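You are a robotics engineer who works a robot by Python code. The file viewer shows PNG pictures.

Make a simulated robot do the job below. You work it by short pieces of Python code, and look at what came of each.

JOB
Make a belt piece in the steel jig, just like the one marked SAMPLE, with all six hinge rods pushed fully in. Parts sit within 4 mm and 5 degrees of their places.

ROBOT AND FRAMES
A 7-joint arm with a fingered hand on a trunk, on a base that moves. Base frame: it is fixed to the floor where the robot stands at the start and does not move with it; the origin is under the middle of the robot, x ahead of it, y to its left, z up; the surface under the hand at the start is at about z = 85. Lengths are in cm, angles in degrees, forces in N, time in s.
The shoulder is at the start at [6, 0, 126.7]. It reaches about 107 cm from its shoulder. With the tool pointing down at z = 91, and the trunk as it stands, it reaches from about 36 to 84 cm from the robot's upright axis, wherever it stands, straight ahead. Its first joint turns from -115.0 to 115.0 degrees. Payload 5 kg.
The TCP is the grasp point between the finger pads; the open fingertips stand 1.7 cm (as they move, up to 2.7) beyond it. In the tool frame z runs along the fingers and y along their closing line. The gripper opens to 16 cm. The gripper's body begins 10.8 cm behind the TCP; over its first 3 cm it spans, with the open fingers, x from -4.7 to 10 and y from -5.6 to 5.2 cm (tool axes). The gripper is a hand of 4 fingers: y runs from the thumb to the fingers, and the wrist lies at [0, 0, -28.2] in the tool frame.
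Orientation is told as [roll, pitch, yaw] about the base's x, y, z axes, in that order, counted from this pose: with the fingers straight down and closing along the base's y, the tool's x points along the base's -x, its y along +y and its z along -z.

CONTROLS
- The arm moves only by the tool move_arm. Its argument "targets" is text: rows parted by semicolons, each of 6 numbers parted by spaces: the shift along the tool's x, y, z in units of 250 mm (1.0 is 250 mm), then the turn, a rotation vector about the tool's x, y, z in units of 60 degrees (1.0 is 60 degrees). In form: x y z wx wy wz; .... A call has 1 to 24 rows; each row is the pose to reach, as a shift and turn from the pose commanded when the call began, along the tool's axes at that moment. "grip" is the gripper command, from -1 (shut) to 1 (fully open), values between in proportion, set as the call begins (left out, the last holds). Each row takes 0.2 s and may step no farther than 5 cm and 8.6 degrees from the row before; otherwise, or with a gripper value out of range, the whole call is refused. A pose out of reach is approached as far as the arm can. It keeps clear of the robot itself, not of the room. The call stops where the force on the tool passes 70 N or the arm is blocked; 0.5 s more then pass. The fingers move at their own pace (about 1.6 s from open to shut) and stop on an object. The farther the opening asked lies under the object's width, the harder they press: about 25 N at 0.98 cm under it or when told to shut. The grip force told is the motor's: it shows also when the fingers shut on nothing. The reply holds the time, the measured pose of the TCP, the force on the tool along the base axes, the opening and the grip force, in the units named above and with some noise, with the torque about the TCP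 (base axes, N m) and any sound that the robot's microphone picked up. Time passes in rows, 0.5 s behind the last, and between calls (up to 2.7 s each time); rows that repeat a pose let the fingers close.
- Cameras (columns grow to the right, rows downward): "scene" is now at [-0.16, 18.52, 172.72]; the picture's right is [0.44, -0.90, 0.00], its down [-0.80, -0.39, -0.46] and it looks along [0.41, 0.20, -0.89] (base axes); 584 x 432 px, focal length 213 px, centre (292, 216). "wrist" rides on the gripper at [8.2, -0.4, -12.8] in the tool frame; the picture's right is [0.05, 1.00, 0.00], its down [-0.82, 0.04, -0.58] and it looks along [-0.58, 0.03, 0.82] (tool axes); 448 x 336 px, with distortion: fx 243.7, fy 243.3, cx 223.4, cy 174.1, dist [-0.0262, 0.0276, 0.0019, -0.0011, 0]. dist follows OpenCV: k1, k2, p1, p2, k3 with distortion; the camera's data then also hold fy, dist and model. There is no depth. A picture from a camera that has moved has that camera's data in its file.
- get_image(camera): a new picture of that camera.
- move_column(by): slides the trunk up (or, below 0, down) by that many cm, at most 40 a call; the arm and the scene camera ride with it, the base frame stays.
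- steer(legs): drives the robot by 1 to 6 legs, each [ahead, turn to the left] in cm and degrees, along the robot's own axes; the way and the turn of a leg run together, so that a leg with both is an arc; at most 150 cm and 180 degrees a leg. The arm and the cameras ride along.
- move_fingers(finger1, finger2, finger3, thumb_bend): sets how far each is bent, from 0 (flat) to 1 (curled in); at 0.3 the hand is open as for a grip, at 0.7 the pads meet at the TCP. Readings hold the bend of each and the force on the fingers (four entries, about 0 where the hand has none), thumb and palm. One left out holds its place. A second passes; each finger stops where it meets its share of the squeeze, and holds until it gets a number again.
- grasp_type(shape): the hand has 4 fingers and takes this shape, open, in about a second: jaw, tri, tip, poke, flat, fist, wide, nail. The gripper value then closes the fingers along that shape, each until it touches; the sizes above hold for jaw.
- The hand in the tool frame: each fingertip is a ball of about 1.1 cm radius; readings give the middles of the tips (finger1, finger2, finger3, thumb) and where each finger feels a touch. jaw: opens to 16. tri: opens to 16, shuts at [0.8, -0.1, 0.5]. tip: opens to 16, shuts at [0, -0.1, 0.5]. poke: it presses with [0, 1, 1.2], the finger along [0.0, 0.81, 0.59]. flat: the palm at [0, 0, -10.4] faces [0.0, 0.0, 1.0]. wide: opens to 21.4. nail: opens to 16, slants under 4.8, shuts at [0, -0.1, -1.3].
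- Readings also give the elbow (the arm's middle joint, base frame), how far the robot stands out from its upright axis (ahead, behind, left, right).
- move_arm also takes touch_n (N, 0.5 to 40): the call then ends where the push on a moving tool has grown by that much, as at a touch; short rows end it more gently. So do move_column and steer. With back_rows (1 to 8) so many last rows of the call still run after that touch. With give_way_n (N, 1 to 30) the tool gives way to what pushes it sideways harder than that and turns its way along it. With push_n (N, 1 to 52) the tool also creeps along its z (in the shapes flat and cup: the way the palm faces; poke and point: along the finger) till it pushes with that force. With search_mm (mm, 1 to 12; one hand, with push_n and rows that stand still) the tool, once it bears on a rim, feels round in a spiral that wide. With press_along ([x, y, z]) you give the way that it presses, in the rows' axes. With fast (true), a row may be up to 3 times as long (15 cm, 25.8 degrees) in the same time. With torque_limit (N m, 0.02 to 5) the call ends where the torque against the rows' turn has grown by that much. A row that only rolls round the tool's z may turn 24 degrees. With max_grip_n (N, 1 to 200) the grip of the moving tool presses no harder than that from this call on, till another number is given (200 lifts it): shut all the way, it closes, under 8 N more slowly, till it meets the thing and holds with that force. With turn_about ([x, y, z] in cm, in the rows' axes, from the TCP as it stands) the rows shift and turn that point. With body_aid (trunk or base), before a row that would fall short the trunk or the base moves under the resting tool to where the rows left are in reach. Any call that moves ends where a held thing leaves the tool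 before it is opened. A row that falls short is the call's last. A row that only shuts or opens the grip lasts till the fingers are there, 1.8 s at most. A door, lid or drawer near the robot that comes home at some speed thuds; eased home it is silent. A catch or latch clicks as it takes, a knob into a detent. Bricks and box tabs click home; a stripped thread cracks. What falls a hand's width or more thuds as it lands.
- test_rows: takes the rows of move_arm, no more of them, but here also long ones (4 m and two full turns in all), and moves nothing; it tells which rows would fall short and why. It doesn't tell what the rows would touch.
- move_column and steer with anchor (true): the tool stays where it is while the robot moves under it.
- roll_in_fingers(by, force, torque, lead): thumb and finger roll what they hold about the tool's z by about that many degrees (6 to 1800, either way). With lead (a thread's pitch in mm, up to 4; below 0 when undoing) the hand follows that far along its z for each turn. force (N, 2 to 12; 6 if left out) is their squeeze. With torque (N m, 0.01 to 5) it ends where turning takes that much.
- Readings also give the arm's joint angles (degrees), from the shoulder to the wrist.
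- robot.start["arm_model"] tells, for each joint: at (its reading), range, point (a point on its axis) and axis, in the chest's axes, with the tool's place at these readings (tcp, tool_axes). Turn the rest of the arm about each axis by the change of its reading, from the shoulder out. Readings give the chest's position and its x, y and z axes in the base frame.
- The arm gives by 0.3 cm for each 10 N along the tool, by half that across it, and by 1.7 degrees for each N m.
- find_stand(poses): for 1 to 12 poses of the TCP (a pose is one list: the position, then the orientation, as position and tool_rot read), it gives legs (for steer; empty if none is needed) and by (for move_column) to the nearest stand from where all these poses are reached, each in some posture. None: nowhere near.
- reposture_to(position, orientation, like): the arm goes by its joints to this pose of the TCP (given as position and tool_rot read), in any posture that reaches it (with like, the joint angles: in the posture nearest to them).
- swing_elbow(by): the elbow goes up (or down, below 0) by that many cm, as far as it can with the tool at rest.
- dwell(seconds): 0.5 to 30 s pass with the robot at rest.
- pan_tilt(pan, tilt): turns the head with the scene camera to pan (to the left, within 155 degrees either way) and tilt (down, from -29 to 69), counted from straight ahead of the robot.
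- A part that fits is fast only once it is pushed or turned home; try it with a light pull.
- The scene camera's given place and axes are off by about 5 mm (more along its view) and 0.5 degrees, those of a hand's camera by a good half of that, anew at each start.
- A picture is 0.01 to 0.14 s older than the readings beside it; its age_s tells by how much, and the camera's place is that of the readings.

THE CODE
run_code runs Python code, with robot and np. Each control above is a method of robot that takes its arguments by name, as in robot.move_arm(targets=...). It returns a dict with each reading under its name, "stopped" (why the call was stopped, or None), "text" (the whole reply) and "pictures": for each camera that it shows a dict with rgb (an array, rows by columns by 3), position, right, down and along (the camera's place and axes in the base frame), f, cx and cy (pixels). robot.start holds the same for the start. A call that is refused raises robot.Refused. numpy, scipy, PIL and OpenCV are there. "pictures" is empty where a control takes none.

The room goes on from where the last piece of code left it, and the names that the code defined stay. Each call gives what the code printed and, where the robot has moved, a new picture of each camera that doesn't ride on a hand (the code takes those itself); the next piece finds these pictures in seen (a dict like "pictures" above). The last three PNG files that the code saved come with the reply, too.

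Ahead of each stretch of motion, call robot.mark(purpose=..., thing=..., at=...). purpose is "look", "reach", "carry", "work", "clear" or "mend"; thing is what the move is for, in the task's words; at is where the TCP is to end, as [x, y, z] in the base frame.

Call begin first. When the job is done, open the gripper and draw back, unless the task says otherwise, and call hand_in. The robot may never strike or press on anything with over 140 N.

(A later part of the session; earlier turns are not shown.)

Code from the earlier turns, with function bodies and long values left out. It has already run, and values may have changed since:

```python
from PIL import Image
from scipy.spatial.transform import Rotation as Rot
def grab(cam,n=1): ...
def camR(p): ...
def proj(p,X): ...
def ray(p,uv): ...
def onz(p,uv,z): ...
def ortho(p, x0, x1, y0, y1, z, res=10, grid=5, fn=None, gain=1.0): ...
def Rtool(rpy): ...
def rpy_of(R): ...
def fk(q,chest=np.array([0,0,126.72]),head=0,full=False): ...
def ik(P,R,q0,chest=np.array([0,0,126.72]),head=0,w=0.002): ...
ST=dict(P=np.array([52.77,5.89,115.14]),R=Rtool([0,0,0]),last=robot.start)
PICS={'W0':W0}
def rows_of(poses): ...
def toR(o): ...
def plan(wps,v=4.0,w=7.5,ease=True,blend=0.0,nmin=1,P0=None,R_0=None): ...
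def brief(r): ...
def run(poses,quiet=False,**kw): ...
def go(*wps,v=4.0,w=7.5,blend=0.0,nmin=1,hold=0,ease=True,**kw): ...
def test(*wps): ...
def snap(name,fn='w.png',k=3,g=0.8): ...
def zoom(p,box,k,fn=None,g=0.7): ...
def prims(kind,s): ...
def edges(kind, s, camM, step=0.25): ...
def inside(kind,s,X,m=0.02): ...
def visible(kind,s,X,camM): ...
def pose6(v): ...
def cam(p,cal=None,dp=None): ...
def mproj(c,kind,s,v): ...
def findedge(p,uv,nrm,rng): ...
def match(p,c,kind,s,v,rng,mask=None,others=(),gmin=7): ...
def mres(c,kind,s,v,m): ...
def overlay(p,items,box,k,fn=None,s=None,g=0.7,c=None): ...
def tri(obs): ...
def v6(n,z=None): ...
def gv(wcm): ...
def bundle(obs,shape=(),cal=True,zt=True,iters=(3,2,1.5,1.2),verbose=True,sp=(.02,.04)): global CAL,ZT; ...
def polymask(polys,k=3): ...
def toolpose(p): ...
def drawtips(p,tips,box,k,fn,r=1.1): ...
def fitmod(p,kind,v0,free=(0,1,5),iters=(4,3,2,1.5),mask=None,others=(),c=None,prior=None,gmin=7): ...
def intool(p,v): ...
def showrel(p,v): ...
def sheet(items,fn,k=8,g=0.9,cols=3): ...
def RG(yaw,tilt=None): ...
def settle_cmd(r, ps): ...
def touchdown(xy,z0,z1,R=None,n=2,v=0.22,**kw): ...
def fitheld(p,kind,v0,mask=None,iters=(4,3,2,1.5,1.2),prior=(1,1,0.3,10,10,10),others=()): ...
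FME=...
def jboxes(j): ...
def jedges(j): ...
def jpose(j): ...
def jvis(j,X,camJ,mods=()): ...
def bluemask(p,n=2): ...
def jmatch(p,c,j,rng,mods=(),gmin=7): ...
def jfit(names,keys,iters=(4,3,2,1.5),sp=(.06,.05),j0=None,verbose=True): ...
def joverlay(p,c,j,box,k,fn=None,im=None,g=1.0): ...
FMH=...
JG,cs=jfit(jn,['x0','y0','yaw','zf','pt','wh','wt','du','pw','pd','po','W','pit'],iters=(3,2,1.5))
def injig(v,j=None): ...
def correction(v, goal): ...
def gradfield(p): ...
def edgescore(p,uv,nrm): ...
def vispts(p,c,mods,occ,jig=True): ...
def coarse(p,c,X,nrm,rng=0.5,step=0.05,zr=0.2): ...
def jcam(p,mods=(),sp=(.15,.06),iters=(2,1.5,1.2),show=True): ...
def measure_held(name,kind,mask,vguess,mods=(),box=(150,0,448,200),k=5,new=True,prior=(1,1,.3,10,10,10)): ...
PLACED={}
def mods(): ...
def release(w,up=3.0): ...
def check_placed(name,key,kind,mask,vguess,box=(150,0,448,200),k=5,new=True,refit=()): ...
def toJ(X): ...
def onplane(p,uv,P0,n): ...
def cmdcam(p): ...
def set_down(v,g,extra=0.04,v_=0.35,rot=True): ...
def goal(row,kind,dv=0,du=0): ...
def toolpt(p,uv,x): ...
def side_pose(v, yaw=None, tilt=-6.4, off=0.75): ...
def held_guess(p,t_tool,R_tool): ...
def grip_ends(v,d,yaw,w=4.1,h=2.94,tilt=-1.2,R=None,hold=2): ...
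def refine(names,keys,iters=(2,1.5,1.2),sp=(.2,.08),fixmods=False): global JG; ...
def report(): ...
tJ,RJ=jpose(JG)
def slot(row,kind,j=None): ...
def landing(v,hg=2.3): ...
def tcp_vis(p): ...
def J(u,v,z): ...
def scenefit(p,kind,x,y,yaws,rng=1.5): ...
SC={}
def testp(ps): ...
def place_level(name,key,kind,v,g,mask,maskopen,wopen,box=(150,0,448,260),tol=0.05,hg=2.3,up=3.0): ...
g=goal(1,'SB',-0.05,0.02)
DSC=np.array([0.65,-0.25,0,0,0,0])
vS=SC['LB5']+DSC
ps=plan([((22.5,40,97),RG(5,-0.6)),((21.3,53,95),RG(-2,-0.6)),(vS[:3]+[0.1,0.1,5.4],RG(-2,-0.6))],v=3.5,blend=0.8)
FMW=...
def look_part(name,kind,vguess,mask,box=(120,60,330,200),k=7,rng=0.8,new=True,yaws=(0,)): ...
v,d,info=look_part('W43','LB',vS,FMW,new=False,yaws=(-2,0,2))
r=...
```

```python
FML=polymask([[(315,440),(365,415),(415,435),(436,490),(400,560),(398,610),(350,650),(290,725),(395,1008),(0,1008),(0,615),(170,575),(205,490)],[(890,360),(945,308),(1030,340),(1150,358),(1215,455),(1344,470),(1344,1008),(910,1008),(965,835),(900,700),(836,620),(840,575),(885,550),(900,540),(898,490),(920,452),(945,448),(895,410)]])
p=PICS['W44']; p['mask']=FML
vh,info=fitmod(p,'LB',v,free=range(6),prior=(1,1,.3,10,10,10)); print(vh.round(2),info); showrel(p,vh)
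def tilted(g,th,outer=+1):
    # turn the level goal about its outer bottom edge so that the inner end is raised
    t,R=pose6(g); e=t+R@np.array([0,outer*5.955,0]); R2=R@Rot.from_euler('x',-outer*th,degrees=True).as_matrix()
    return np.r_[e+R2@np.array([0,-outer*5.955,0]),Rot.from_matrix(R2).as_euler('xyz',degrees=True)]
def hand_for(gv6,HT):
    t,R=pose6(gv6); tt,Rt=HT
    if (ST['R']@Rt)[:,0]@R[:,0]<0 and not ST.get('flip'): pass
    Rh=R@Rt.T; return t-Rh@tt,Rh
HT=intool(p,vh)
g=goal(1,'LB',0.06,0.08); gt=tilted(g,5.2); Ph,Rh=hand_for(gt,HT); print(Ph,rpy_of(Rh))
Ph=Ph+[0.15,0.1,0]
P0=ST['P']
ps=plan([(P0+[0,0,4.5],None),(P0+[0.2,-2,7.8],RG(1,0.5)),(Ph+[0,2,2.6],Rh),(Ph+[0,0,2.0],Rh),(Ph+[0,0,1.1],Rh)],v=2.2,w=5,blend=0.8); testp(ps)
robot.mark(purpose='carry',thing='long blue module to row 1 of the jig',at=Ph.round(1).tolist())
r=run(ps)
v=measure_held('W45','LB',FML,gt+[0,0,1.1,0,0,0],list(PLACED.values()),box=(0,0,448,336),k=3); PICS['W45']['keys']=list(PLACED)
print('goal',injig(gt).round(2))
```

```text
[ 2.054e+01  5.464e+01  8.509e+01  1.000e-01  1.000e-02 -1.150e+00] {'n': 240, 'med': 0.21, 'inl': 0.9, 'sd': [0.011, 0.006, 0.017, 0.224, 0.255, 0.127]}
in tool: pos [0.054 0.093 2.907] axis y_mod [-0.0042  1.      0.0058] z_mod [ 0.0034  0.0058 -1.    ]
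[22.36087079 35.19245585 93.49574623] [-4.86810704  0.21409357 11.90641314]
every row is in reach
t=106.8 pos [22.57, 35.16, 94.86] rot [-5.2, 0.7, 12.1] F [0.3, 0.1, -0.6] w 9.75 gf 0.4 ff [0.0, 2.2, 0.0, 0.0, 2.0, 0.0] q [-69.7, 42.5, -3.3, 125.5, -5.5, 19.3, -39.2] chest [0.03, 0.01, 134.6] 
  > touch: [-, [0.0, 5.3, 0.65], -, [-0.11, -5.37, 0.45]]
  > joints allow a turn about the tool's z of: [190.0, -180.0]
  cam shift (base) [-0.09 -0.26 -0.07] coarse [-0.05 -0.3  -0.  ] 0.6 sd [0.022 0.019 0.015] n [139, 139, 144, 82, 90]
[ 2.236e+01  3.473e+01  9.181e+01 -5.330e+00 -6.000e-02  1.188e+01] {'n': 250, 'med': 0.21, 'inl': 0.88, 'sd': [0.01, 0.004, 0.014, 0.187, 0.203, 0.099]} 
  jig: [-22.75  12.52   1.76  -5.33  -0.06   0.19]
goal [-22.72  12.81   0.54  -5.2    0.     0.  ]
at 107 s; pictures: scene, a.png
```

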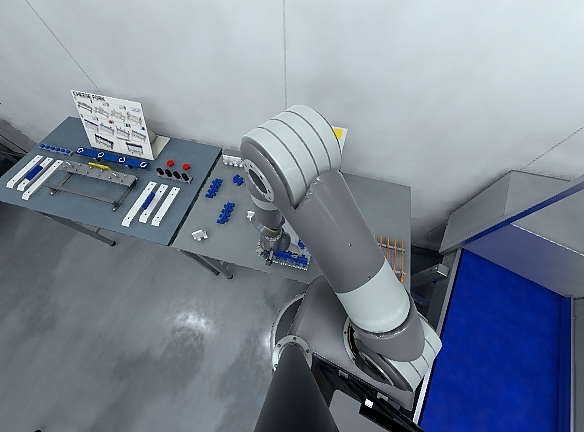

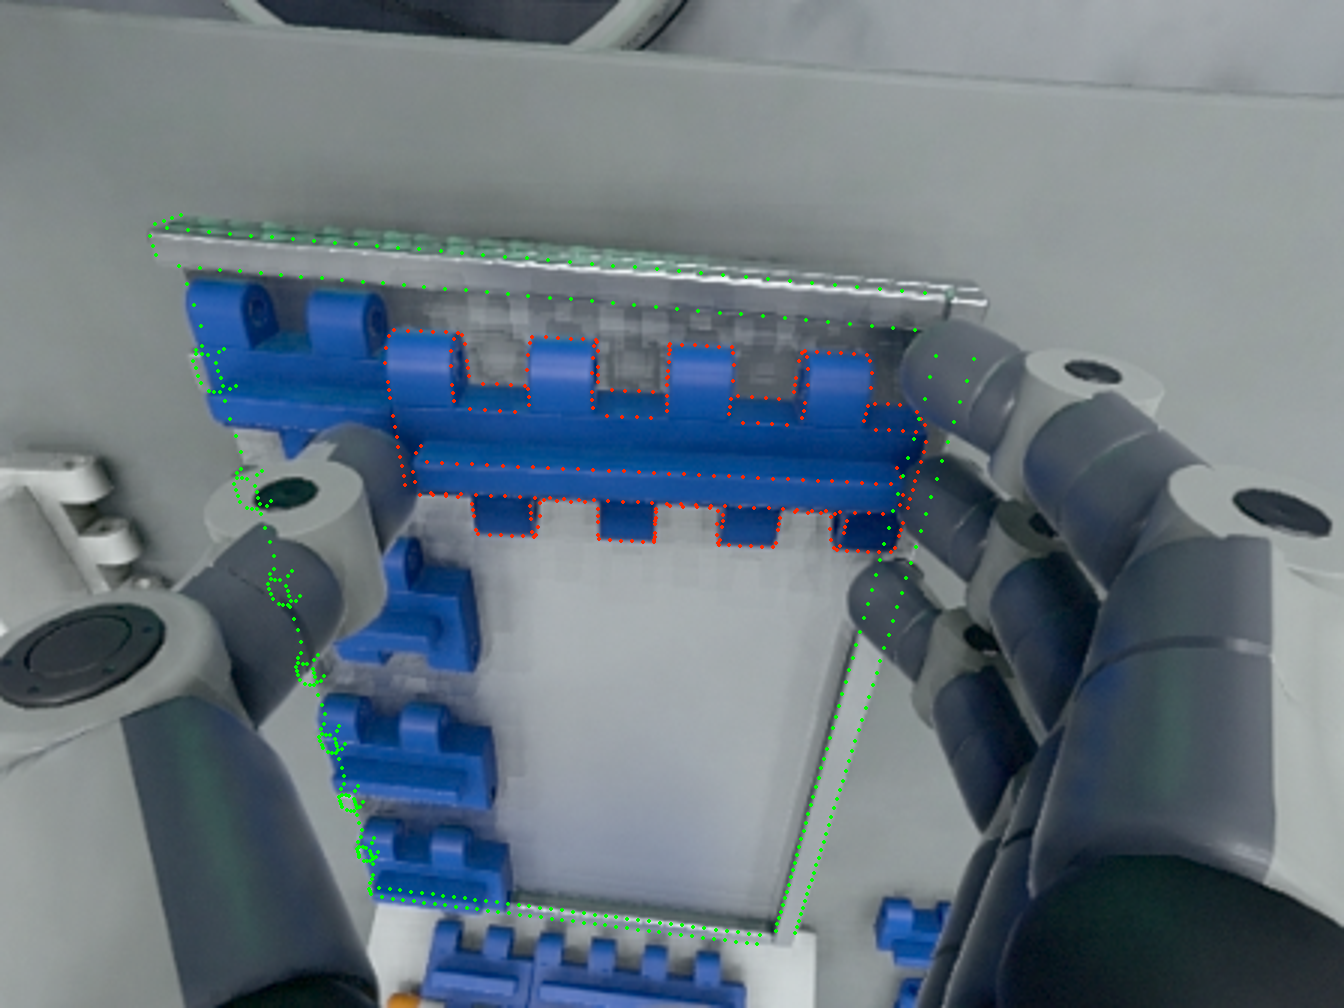

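```python
def step_to(v,gt,dz,gain=1.0,rot=True,vz=0.35):
    # move the held module from pose v toward gt, ending dz above it
    e=injig(v)-injig(gt); d=-RJ@np.array([e[0],e[1],0])*gain; Rn=Rot.from_euler('z',-e[5]*gain if rot else 0,degrees=True).as_matrix()@ST['R']
    P0=ST['P'].copy(); down=e[2]-dz
    ps=[(P0+d-[0,0,min(0.1,max(down,0)/3)],Rn)]+plan([(P0+d-[0,0,down],Rn)],v=vz,ease=False,P0=P0+d,R_0=Rn)
    return run(ps)
g2=gt.copy(); g2[:3]-=0.05*RJ[:,1]
r=step_to(v,g2,0.3)
v=measure_held('W46','LB',FML,gt+[0,0,0.3,0,0,0],list(PLACED.values()),box=(40,60,360,220),k=4); PICS['W46']['keys']=list(PLACED)
print('error',(injig(v)-injig(gt)).round(2))
```

```text
t=107.9 pos [22.51, 35.42, 93.93] rot [-4.7, 0.5, 12.2] F [-0.2, -0.2, -1.0] w 9.74 gf 0.6 ff [0.1, 2.1, 0.0, 0.0, 2.0, 0.0] q [-69.8, 43.8, -3.2, 125.2, -5.0, 17.5, -38.5] chest [0.02, 0.01, 134.6] 
  > touch: [-, [-0.04, 5.38, 0.61], -, [0.02, -5.36, 0.54]]
  > joints allow a turn about the tool's z of: [190.0, -180.0]
  cam shift (base) [-0.02 -0.14 -0.11] coarse [ 0.  -0.2 -0.1] 0.6 sd [0.021 0.017 0.014] n [139, 122, 118, 70, 91]
[22.38 35.02 90.87 -4.91 -0.32 11.76] {'n': 250, 'med': 0.29, 'inl': 0.87, 'sd': [0.01, 0.004, 0.014, 0.182, 0.204, 0.096]} 
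  jig: [-22.67  12.8    0.82  -4.91  -0.32   0.08]
error [ 0.05 -0.01  0.28  0.29 -0.32  0.08]
at 108 s; pictures: scene, a.png
```

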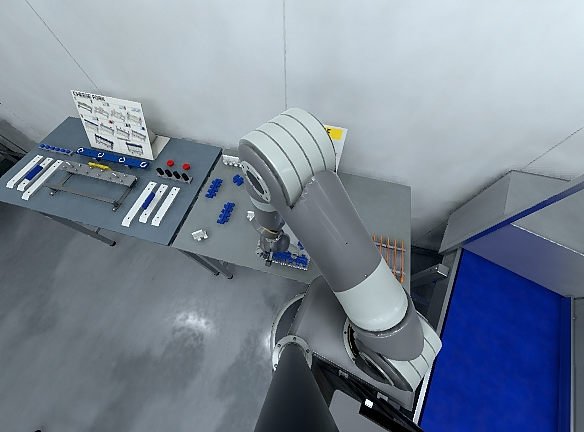

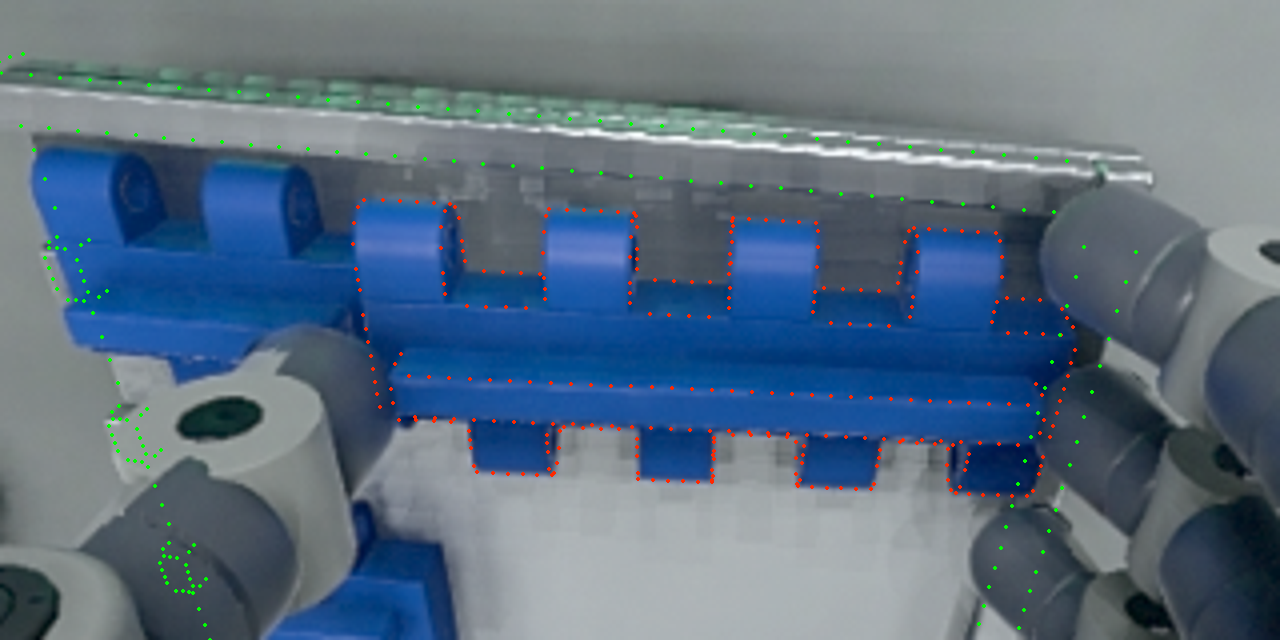

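```python
r=go((ST['P']-[0,0,0.31],None),nmin=2,ease=False)
v=measure_held('W47','LB',FML,gt,list(PLACED.values()),box=(40,60,360,220),k=4); e=injig(v)-injig(gt); print('error',e.round(2))
if abs(e[0])<0.13 and abs(e[1])<0.07 and e[2]<0.12:
    robot.mark(purpose='clear',thing='long blue module in row 1',at=(ST['P']+[0,0,3]).round(1).tolist())
    r=release(11.1)
    v=check_placed('W48',(1,'L'),'LB',FMW|FML,g,box=(0,0,448,336),k=3); PICS['W48']['keys']=list(PLACED); report()
```

```text
t=108.7 pos [22.53, 35.31, 93.65] rot [-4.7, 0.5, 12.1] F [0.3, 0.5, -1.2] w 9.74 gf 0.6 ff [0.1, 1.9, 0.0, 0.0, 2.3, 0.0] q [-69.7, 44.3, -3.1, 125.0, -4.9, 17.1, -38.3] chest [0.02, 0.01, 134.6] 
  > touch: [-, [-0.02, 5.33, 0.59], -, [0.05, -5.63, 0.77]]
  > joints allow a turn about the tool's z of: [190.0, -180.0]
  cam shift (base) [-0.06 -0.2  -0.03] coarse [-0.05 -0.2  -0.  ] 0.59 sd [0.021 0.017 0.014] n [140, 117, 112, 72, 86]
[22.4  34.99 90.54 -4.9   0.13 11.68] {'n': 250, 'med': 0.21, 'inl': 0.9, 'sd': [0.011, 0.004, 0.015, 0.188, 0.203, 0.101]} 
  jig: [-22.66  12.76   0.49  -4.9    0.13  -0.  ]
error [ 0.06 -0.05 -0.05  0.3   0.13 -0.  ]
t=111.3 pos [22.49, 35.56, 96.59] rot [-4.6, 0.4, 12.1] F [-0.1, 0.1, 0.1] w 11.15 gf 0.1 ff [0.1, 0.0, 0.0, 0.0, 0.0, 0.1] q [-69.8, 39.6, -3.2, 126.4, -6.2, 20.8, -39.2] chest [0.01, 0.0, 134.6] 
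  > joints allow a turn about the tool's z of: [180.0, -180.0]
  cam shift (base) [-0.1  -0.09 -0.03] coarse [-0.1 -0.1 -0. ] 0.66 sd [0.021 0.018 0.013] n [159, 138, 144, 75, 135]
(1, 'L') {'n': 265, 'med': 0.2, 'inl': 0.94, 'sd': [0.008, 0.004, 0.016, 0.061]} jig: [-22.65  12.82  -0.03   0.     0.     0.21] goal [-22.8   12.73]
  (1, 'L') du 0.15 dv 0.09 yaw 0.21
  (1, 'S') du 0.11 dv 0.03 yaw -0.19
  (3, 'S') du 0.03 dv -0.08 yaw 0.88
  (5, 'S') du -0.00 dv -0.07 yaw 0.32
  (7, 'S') du 0.11 dv 0.02 yaw 0.28
at 111 s; pictures: scene, a.png
```

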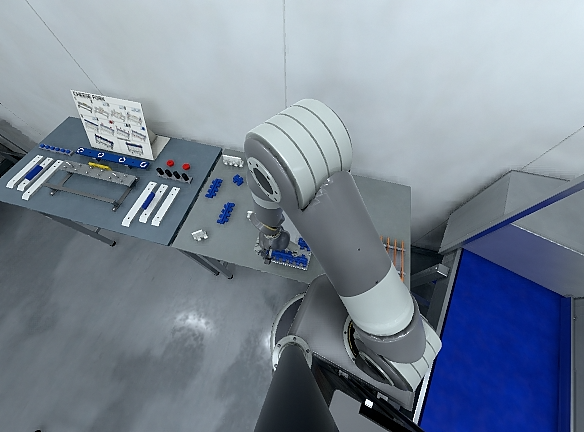

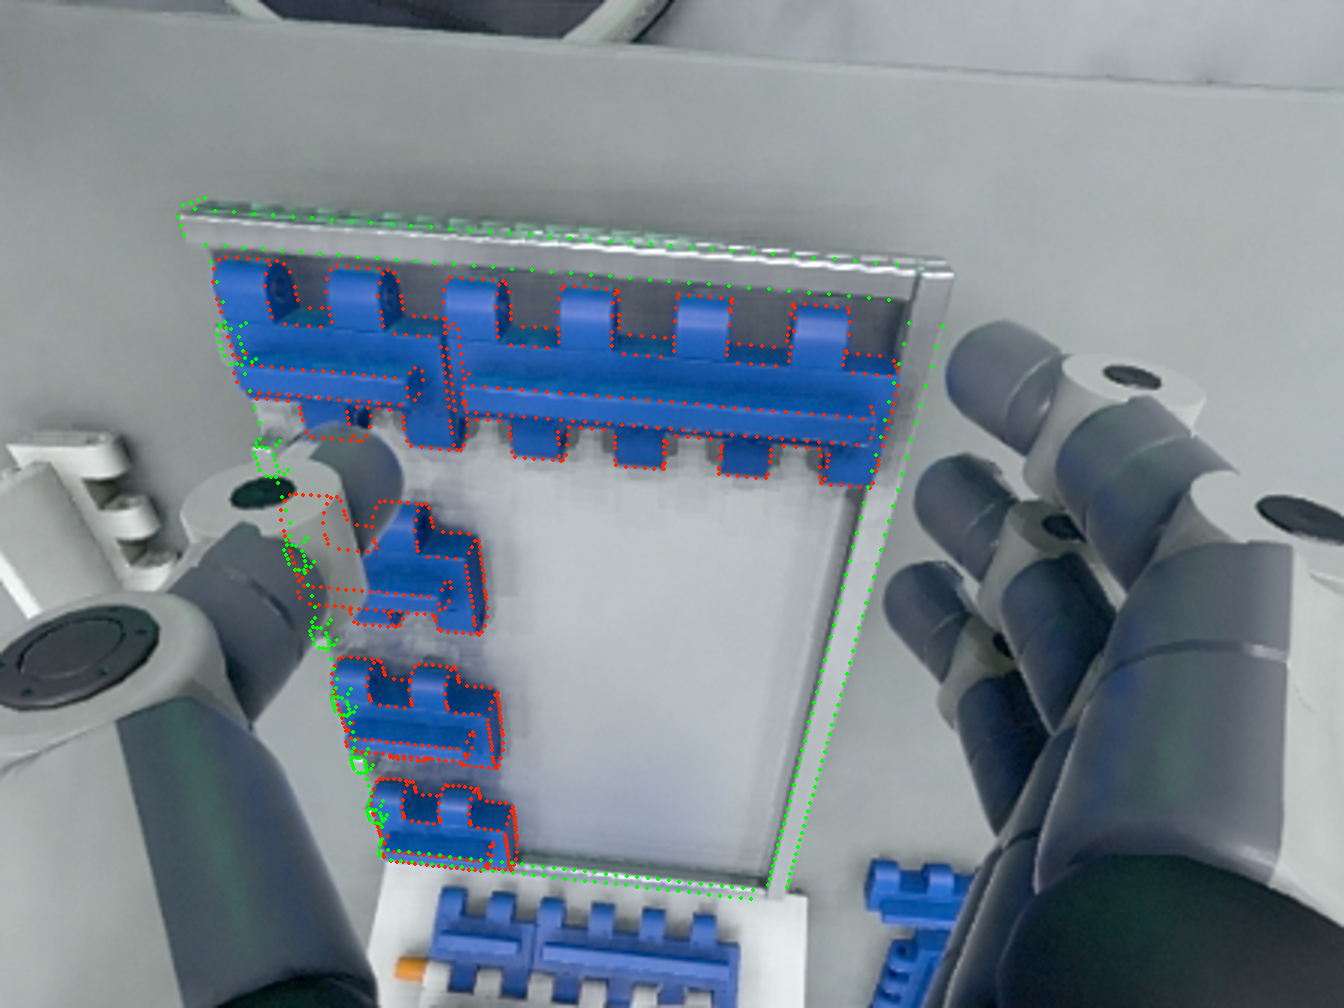

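```python
print(ST['last']['stands out'],ST['last']['robot x, y, heading'])
robot.mark(purpose='look',thing='floor behind the robot',at=ST['P'].round(1).tolist())
r=robot.pan_tilt(pan=150,tilt=62); ST['last']=r
S3=r['pictures']['scene'] if r['pictures'] else grab('scene')
ortho(S3,-130,50,-90,130,0,res=5,grid=20,fn='a.png')
Image.fromarray(S3['rgb']).resize((1168,864),Image.BICUBIC).save('b.png')
```

```text
[30.2, 30.2, 45.7, 34.5] [0.01, 0.08, -0.0]
at 114 s; pictures: scene, a.png, b.png
```

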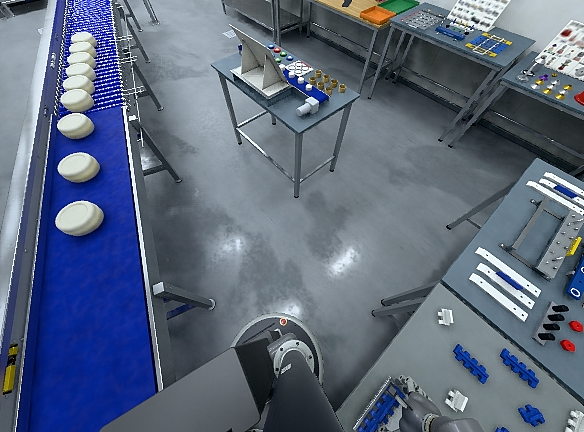

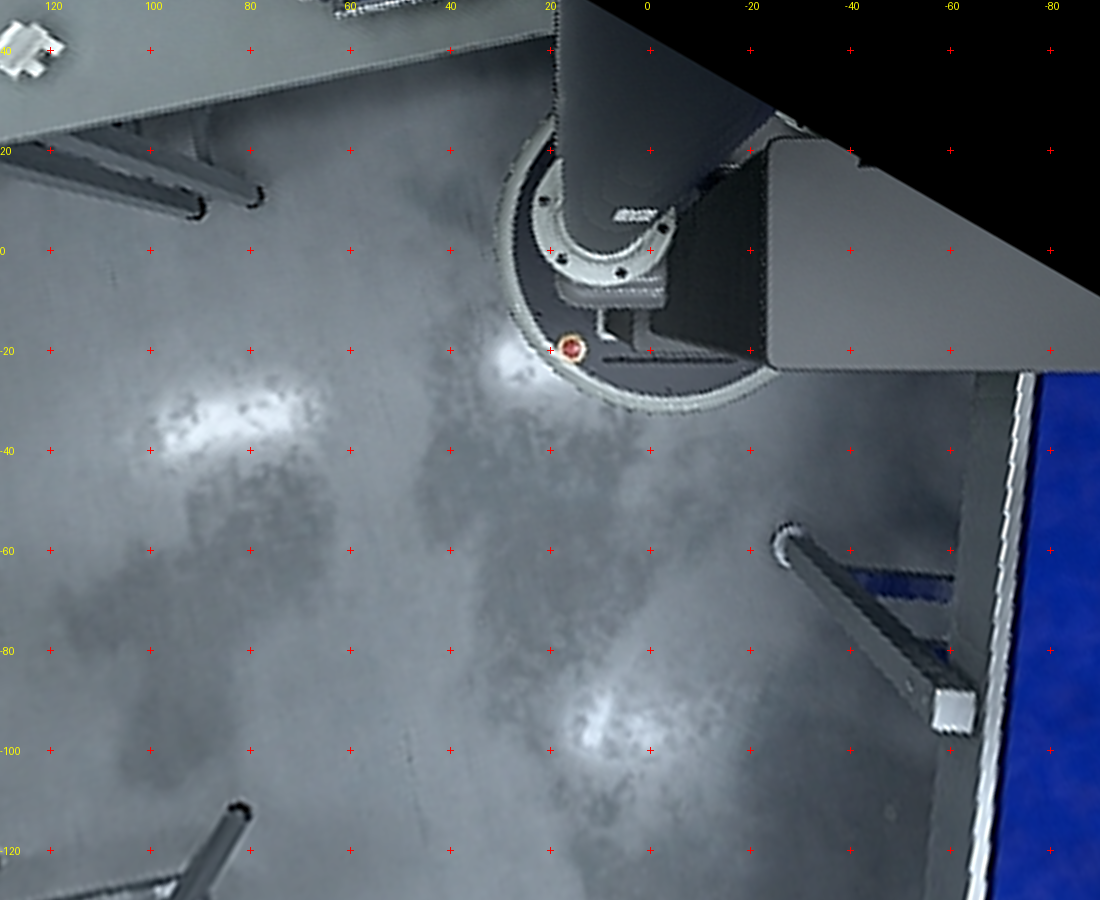

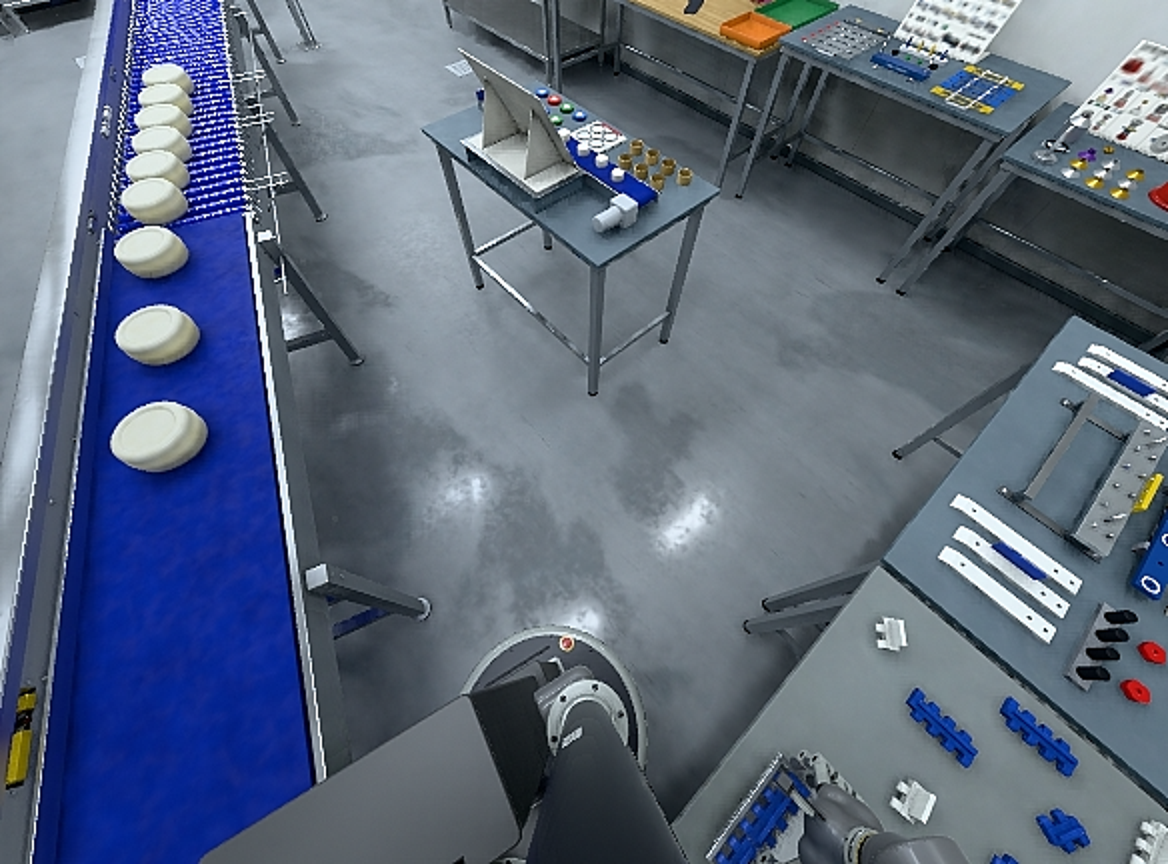

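```python
def base_of(r): x,y,h=r['robot x, y, heading']; return np.array([x,y,0.]),h
def drive(legs):
    b0,h0=base_of(ST['last']); z0=ST['last']['chest position'][2]
    r=robot.steer(legs=legs); b1,h1=base_of(r); D=Rot.from_euler('z',h1-h0,degrees=True).as_matrix()
    ST['P']=b1+D@(ST['P']-b0)+[0,0,r['chest position'][2]-z0]; ST['R']=D@ST['R']; ST['last']=r; brief(r); print(r['robot x, y, heading'],ST['P'].round(2),rpy_of(ST['R']).round(1))
    return r
Bxy=J(-51,31,0)[:2]; dxy=Bxy-np.array([-12,0.08]); a=np.degrees(np.arctan2(dxy[1],dxy[0])); print(Bxy,a)
vS=SC['LB4']+DSC
robot.mark(purpose='reach',thing='long blue modules on the left of the table',at=[round(vS[0],1),round(vS[1],1),88.0])
r=drive([[-12,0],[0,float(a)],[float(np.linalg.norm(dxy)),0],[0,float(JG['yaw']-a)]])
r=robot.pan_tilt(pan=0,tilt=58); ST['last']=r
```

```text
[-9.04720206 47.11052711] 86.40741678274858
t=124.7 pos [4.82, 87.35, 96.67] rot [-5.1, 0.6, 23.3] F [0.2, -0.2, 0.3] w 11.15 gf 0.0 ff [0.0, 0.0, 0.0, 0.0, 0.0, 0.1] q [-69.8, 39.7, -3.3, 126.1, -6.3, 21.5, -39.1] chest [-10.16, 48.17, 134.57] 
[-10.09, 48.18, 11.6] [ 4.8  87.43 96.34] [-4.9  0.2 23.3]
at 127 s; pictures: scene
```

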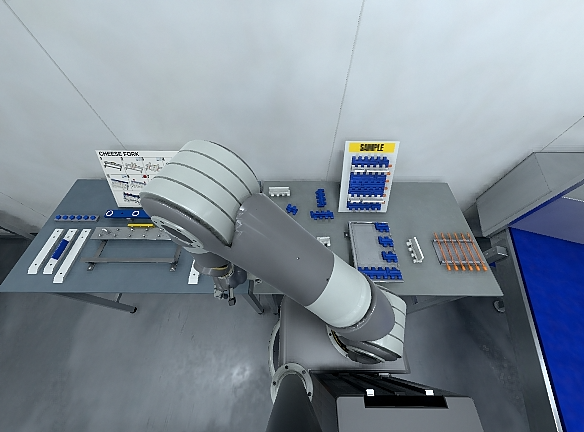

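```python
ST['P']=ST['P']+[0,0,0.1]
ps=plan([((20,77,97),RG(70,-1)),(vS[:3]+[-1,0.5,8],RG(100,-0.6)),(vS[:3]+[-0.2,0.2,5.4],RG(101.8,-0.6))],v=3.5,blend=0.8); testp(ps)
r=run(ps,grip=gv(11.8))
v,d,info=look_part('W49','LB',vS,FMW,yaws=(-2,0,2),rng=1.2)
```

```text
every row is in reach
t=130.6 pos [31.02, 70.57, 90.72] rot [0.9, 0.2, 101.8] F [-1.0, -0.1, -0.1] w 11.58 gf 0.1 ff [0.0, 0.0, 0.0, 0.0, 0.1, 0.1] q [-6.7, 49.8, 13.5, 122.5, -51.7, 15.9, -121.6] chest [-10.18, 48.15, 134.66] 
  > joints allow a turn about the tool's z of: [360.0, -60.0]
[ 30.72  70.96  85.13   0.     0.   102.57] {'n': 271, 'med': 0.21, 'inl': 0.85, 'sd': [0.004, 0.009, 0.016, 0.069]} rel [-0.19  0.46 -5.68]
at 131 s; pictures: scene, a.png
```

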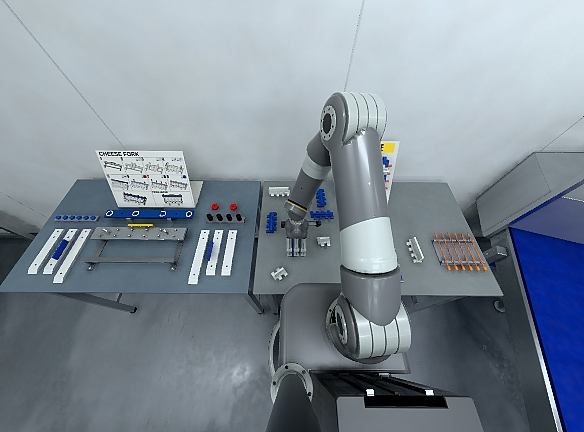

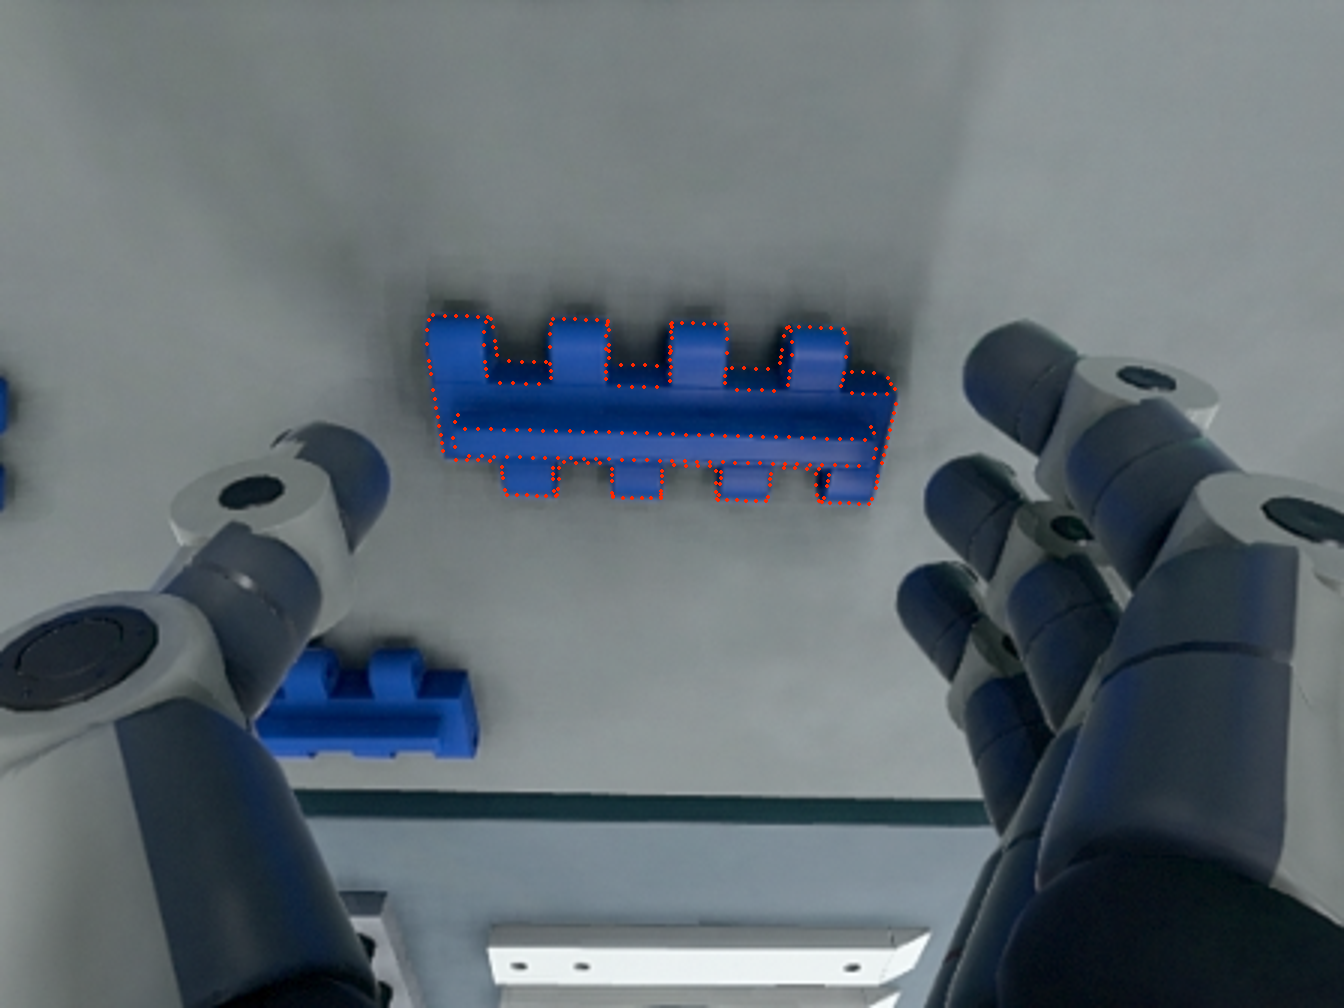

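```python
BIAS=np.array([0.1,0.3,-0.15])
def pick_long(name,v,d,yaw,w=9.9):
    r=grip_ends(v,d,yaw,w=w,tilt=-0.6,h=2.98)
    p=snap(name,None); p['mask']=FML
    v0=v.copy(); v0[5]=yaw
    vh,info=fitmod(p,'LB',v0,free=range(6),prior=(1,1,.3,10,10,10)); print(vh.round(2),info); showrel(p,vh)
    ff=r['finger forces']; return intool(p,vh),(ff[1]>1.5 and ff[4]>1.5 and info['inl']>0.7)
def carry_long(name,row,gt,HT,vias,lift=4.5,side=+1,hov=1.1):
    Ph,Rh=hand_for(gt,HT); Ph=Ph+BIAS; P0=ST['P']
    wps=[(P0+[0,0,lift],None)]+[(p_,Rh if R_ is None else R_) for p_,R_ in vias]+[(Ph+side*1.5*RJ[:,1]+[0,0,3.2],Rh),(Ph+[0,0,2.3],Rh),(Ph+[0,0,hov],Rh)]
    ps=plan(wps,v=2.8,w=7,blend=0.8); testp(ps[:24])
    robot.mark(purpose='carry',thing='long blue module to row %d of the jig'%row,at=Ph.round(1).tolist())
    r=run(ps)
    v=measure_held(name,'LB',FML,gt+[0,0,hov,0,0,0],list(PLACED.values()),box=(0,0,448,336),k=3); PICS[name]['keys']=list(PLACED)
    print('error',(injig(v)-injig(gt)).round(2)); return v
HT,ok=pick_long('W50',v,d,v[5])
if ok:
    g=goal(3,'LB',0.0,0.04); gt=tilted(g,5.2)
    v=carry_long('W51',3,gt,HT,[(J(-8,42,6.8),RG(85,-0.6)),(J(-14,24,7),None)])
```

```text
t=133.5 pos [30.74, 70.9, 88.03] rot [0.9, 0.1, 102.7] F [-0.7, 0.5, 1.4] w 9.7 gf 3.3 ff [0.0, 4.3, 1.2, 0.0, 5.4, 0.0] q [-9.8, 53.7, 10.6, 120.5, -52.7, 12.7, -119.0] chest [-10.22, 48.19, 134.66] 
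  > mean force: [0.02, -0.03, 0.41]
  > touch: [-, [-0.02, 5.48, 0.61], [-2.37, 6.09, 1.8], [-0.02, -5.23, 0.61]]
  > joints allow a turn about the tool's z of: [360.0, -70.0]
[ 30.62  70.96  85.16  -0.2    0.59 102.47] {'n': 246, 'med': 0.3, 'inl': 0.77, 'sd': [0.005, 0.013, 0.018, 0.197, 0.219, 0.111]}
in tool: pos [-0.062  0.083  2.918] axis y_mod [-0.0062  0.9998  0.0203] z_mod [-0.0097  0.0202 -0.9997]
every row is in reach
t=138.2 pos [29.63, 36.77, 94.88] rot [-4.3, 0.0, 12.5] F [-0.3, 0.1, -1.1] w 9.88 gf 0.5 ff [0.0, 1.7, 0.0, 0.1, 1.7, 0.0] q [25.5, 39.9, -3.6, 135.4, -28.7, 3.4, -91.9] chest [-10.21, 48.18, 134.69] 
  > touch: [-, [-0.04, 5.42, 0.6], -, [0.01, -5.38, 0.41]]
  > joints allow a turn about the tool's z of: [360.0, -120.0]
  cam shift (base) [-0.18 -0.13  0.04] coarse [-0.15 -0.15  0.1 ] 0.64 sd [0.016 0.011 0.008] n [91, 150, 76, 96, 93, 198]
[29.65 36.45 91.88 -5.06  0.37 12.11] {'n': 252, 'med': 0.2, 'inl': 0.91, 'sd': [0.01, 0.004, 0.014, 0.164, 0.188, 0.093]} 
  jig: [-15.26  12.72   1.83  -5.06   0.37   0.42]
error [-0.1  -0.03  1.29  0.14  0.37  0.42]
at 138 s; pictures: scene, a.png
```

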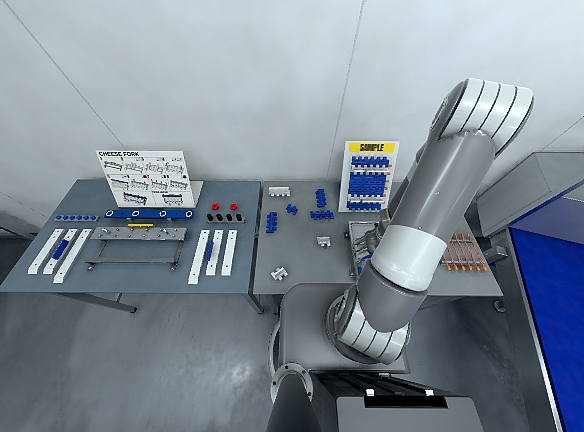

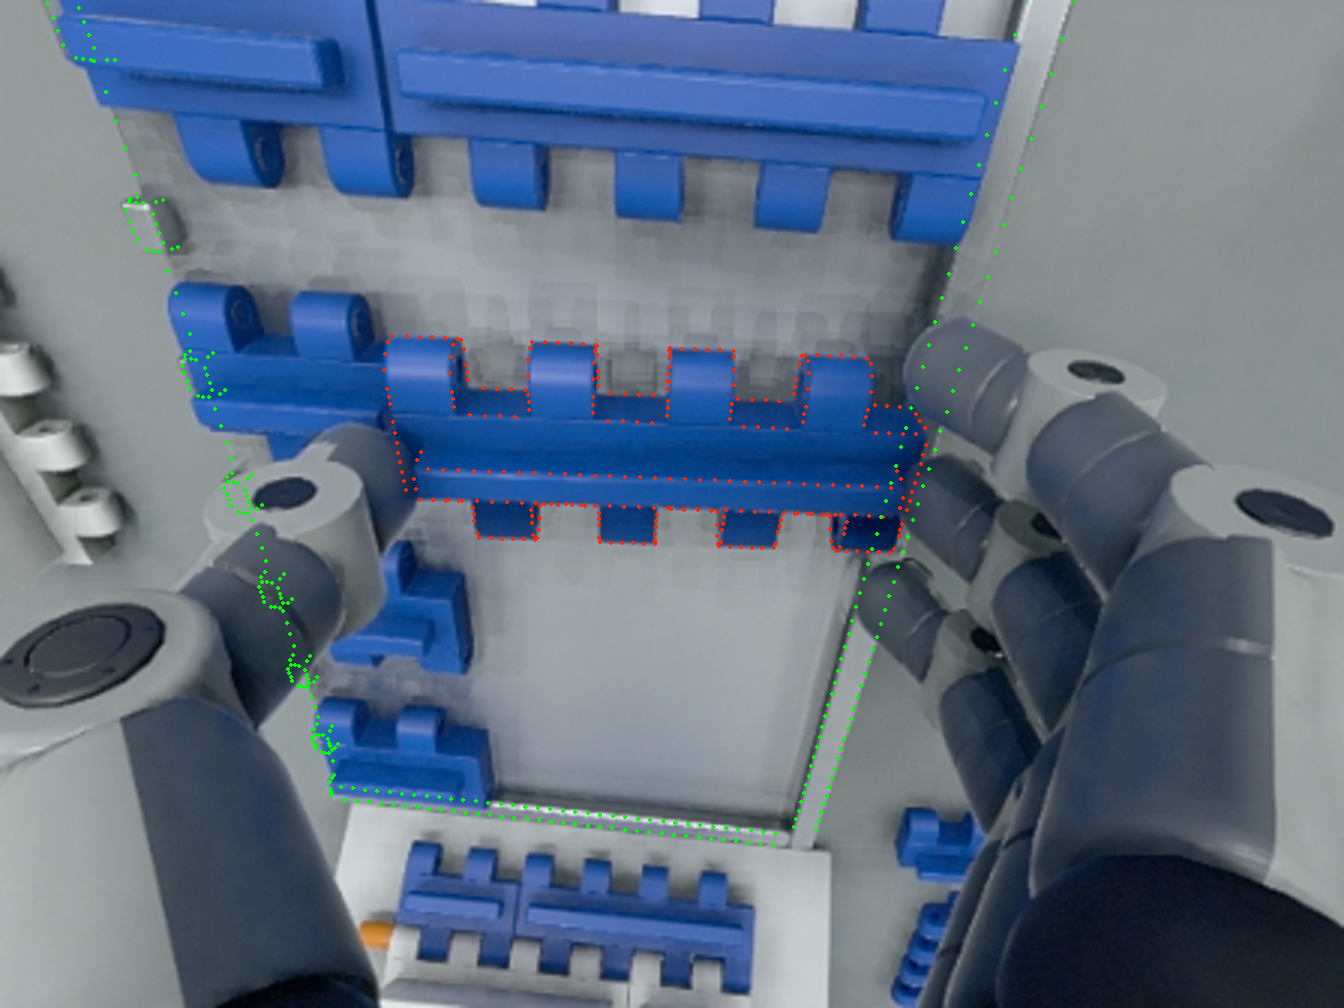

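```python
def place_tilted(name,key,v,g,gt,wopen=11.1,tolu=0.1,tolv=0.07):
    r=step_to(v,gt,0.25,gain=0.8)
    v=measure_held(name+'a','LB',FML,gt+[0,0,0.25,0,0,0],list(PLACED.values()),box=(40,60,360,220),k=4); PICS[name+'a']['keys']=list(PLACED)
    e=injig(v)-injig(gt); print('error',e.round(2))
    if e[2]>0.5 or np.hypot(e[0],e[1])>0.3: print('check'); return v
    k=np.array([0.6*(abs(e[0])>0.05),0.6*(abs(e[1])>0.04),0]); Rn=Rot.from_euler('z',-0.6*e[5]*(abs(e[5])>0.3),degrees=True).as_matrix()@ST['R']
    P1=ST['P']-RJ@(k*e[:3])
    r=run([(P1-[0,0,0.05],Rn),(P1-[0,0,e[2]+0.02],Rn)])
    v=measure_held(name+'b','LB',FML,gt,list(PLACED.values()),box=(40,60,360,220),k=4); e=injig(v)-injig(gt); print('error',e.round(2))
    if abs(e[0])<tolu and abs(e[1])<tolv and e[2]<0.12 and abs(e[5])<0.6: v=let_go(name,key,g,wopen)
    return v
def let_go(name,key,g,wopen=11.1,kind='LB',mask=None):
    robot.mark(purpose='clear',thing='module in row %d'%key[0],at=(ST['P']+[0,0,3]).round(1).tolist())
    r=release(wopen)
    v=check_placed(name+'c',key,kind,(FMW|FML) if mask is None else mask,g,box=(0,0,448,336),k=3); PICS[name+'c']['keys']=list(PLACED); report()
    return v
v=place_tilted('W52',(3,'L'),v,g,gt)
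```

```text
t=139.5 pos [29.73, 37.0, 93.78] rot [-4.2, -0.1, 11.9] F [-0.5, 0.2, -0.5] w 9.88 gf 0.8 ff [0.0, 1.7, 0.0, 0.0, 1.7, 0.1] q [24.4, 41.8, -4.5, 134.7, -28.0, 1.9, -90.8] chest [-10.22, 48.18, 134.69] 
  > touch: [-, [0.05, 5.46, 0.62], -, [-0.01, -5.39, 0.53]]
  > joints allow a turn about the tool's z of: [360.0, -130.0]
  cam shift (base) [-0.04 -0.23 -0.1 ] coarse [ 0.   -0.25 -0.1 ] 0.67 sd [0.014 0.01  0.007] n [84, 126, 79, 96, 92, 180]
[29.75 36.55 90.84 -5.2   0.33 11.58] {'n': 248, 'med': 0.2, 'inl': 0.9, 'sd': [0.01, 0.004, 0.014, 0.171, 0.186, 0.095]} 
  jig: [-15.15  12.8    0.79  -5.2    0.33  -0.11]
error [ 0.01  0.05  0.25  0.    0.33 -0.11]
t=140.2 pos [29.88, 36.8, 93.52] rot [-4.6, -0.1, 11.8] F [0.5, 1.5, 1.8] w 9.88 gf 0.9 ff [0.0, 1.4, 0.1, 0.1, 4.4, 0.0] q [23.6, 42.3, -5.2, 134.6, -27.7, 1.3, -90.4] chest [-10.11, 48.04, 134.66] 
  > touch: [-, [0.04, 5.39, 0.57], -, [0.05, -6.6, 1.2]]
  > joints allow a turn about the tool's z of: [360.0, -130.0]
  cam shift (base) [-0.13 -0.14  0.01] coarse [-0.1  -0.15 -0.  ] 0.64 sd [0.014 0.01  0.007] n [89, 124, 76, 94, 91, 180]
[29.79 36.49 90.6  -5.42  0.16 11.53] {'n': 241, 'med': 0.21, 'inl': 0.93, 'sd': [0.011, 0.004, 0.015, 0.189, 0.197, 0.106]} 
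  jig: [-15.12  12.74   0.55  -5.42   0.16  -0.15]
error [ 0.04 -0.02  0.01 -0.22  0.16 -0.15]
t=142.9 pos [29.79, 36.8, 96.5] rot [-4.3, -0.1, 11.8] F [-0.3, -0.5, -0.2] w 11.15 gf 0.0 ff [0.0, 0.0, 0.0, 0.0, 0.1, 0.1] q [27.1, 37.1, -2.0, 136.0, -29.5, 6.2, -92.5] chest [-10.11, 47.99, 134.65] 
  > joints allow a turn about the tool's z of: [360.0, -120.0]
  cam shift (base) [-0.03 -0.11  0.02] coarse [ 0.   -0.15 -0.  ] 0.67 sd [0.017 0.013 0.008] n [121, 156, 82, 136, 93, 191]
(3, 'L') {'n': 266, 'med': 0.19, 'inl': 0.95, 'sd': [0.008, 0.004, 0.016, 0.059]} jig: [-15.11  12.82   0.     0.     0.    -0.07] goal [-15.2   12.73]
  (1, 'L') du 0.15 dv 0.09 yaw 0.21
  (1, 'S') du 0.11 dv 0.03 yaw -0.19
  (3, 'L') du 0.09 dv 0.09 yaw -0.07
  (3, 'S') du 0.03 dv -0.08 yaw 0.88
  (5, 'S') du -0.00 dv -0.07 yaw 0.32
  (7, 'S') du 0.11 dv 0.02 yaw 0.28
at 143 s; pictures: scene, a.png
```

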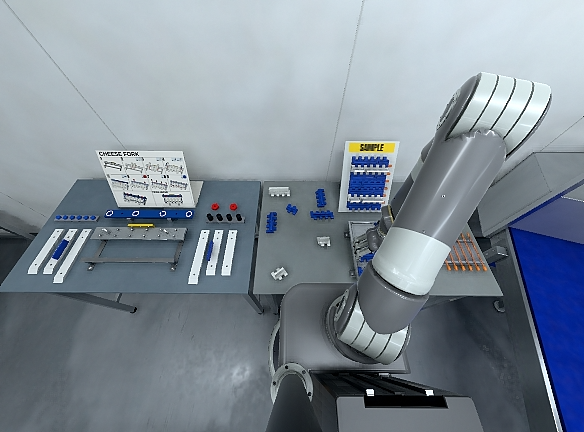

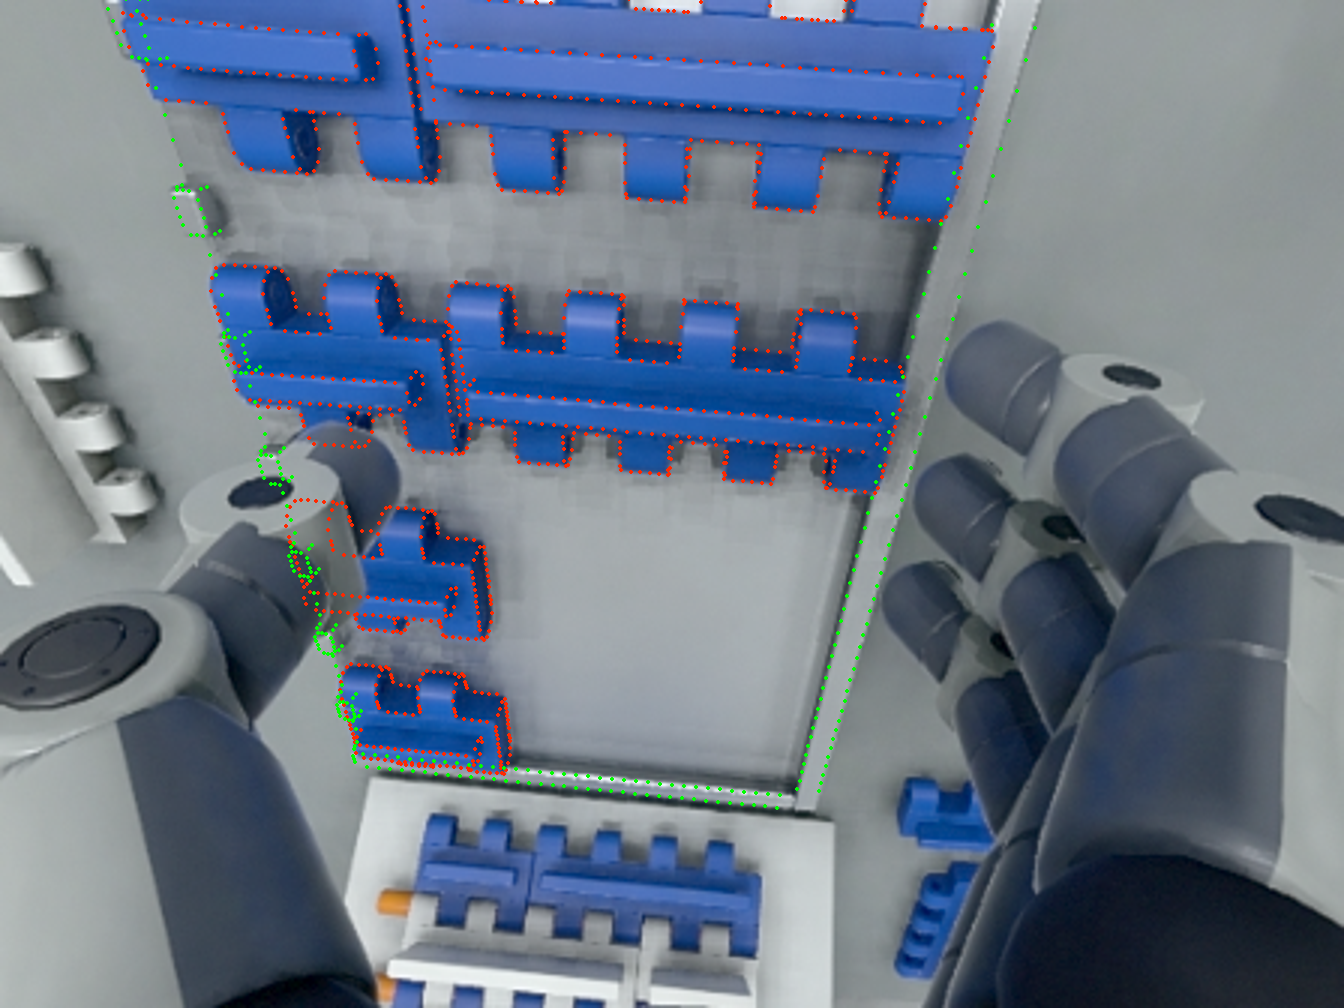

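```python
vS=SC['LB2']+DSC*0.6
robot.mark(purpose='reach',thing='third long blue module',at=[round(vS[0],1),round(vS[1],1),88.0])
ps=plan([(J(2,28,7),RG(14,-1.5)),(vS[:3]+[-0.5,0.3,8.5],RG(15,-0.6)),(vS[:3]+[0,0.2,5.3],RG(15,-0.6))],v=3.5,blend=0.8); testp(ps)
r=run(ps,grip=gv(11.7))
v,d,info=look_part('W53','LB',vS,FMW,yaws=(-2,0,2),rng=1.2)
```

```text
every row is in reach
t=145.6 pos [50.91, 60.01, 90.41] rot [0.5, 0.3, 15.2] F [-0.8, -0.9, 0.9] w 11.53 gf 0.0 ff [0.0, 0.0, 0.0, 0.0, 0.1, 0.1] q [8.2, 58.4, 9.4, 95.2, -24.5, 32.5, -90.6] chest [-10.12, 48.02, 134.61] 
  > joints allow a turn about the tool's z of: [340.0, -100.0]
[50.93 60.44 84.97  0.    0.   15.47] {'n': 267, 'med': 0.2, 'inl': 0.89, 'sd': [0.008, 0.004, 0.015, 0.065]} rel [ 0.11  0.38 -5.28]
at 146 s; pictures: scene, a.png
```

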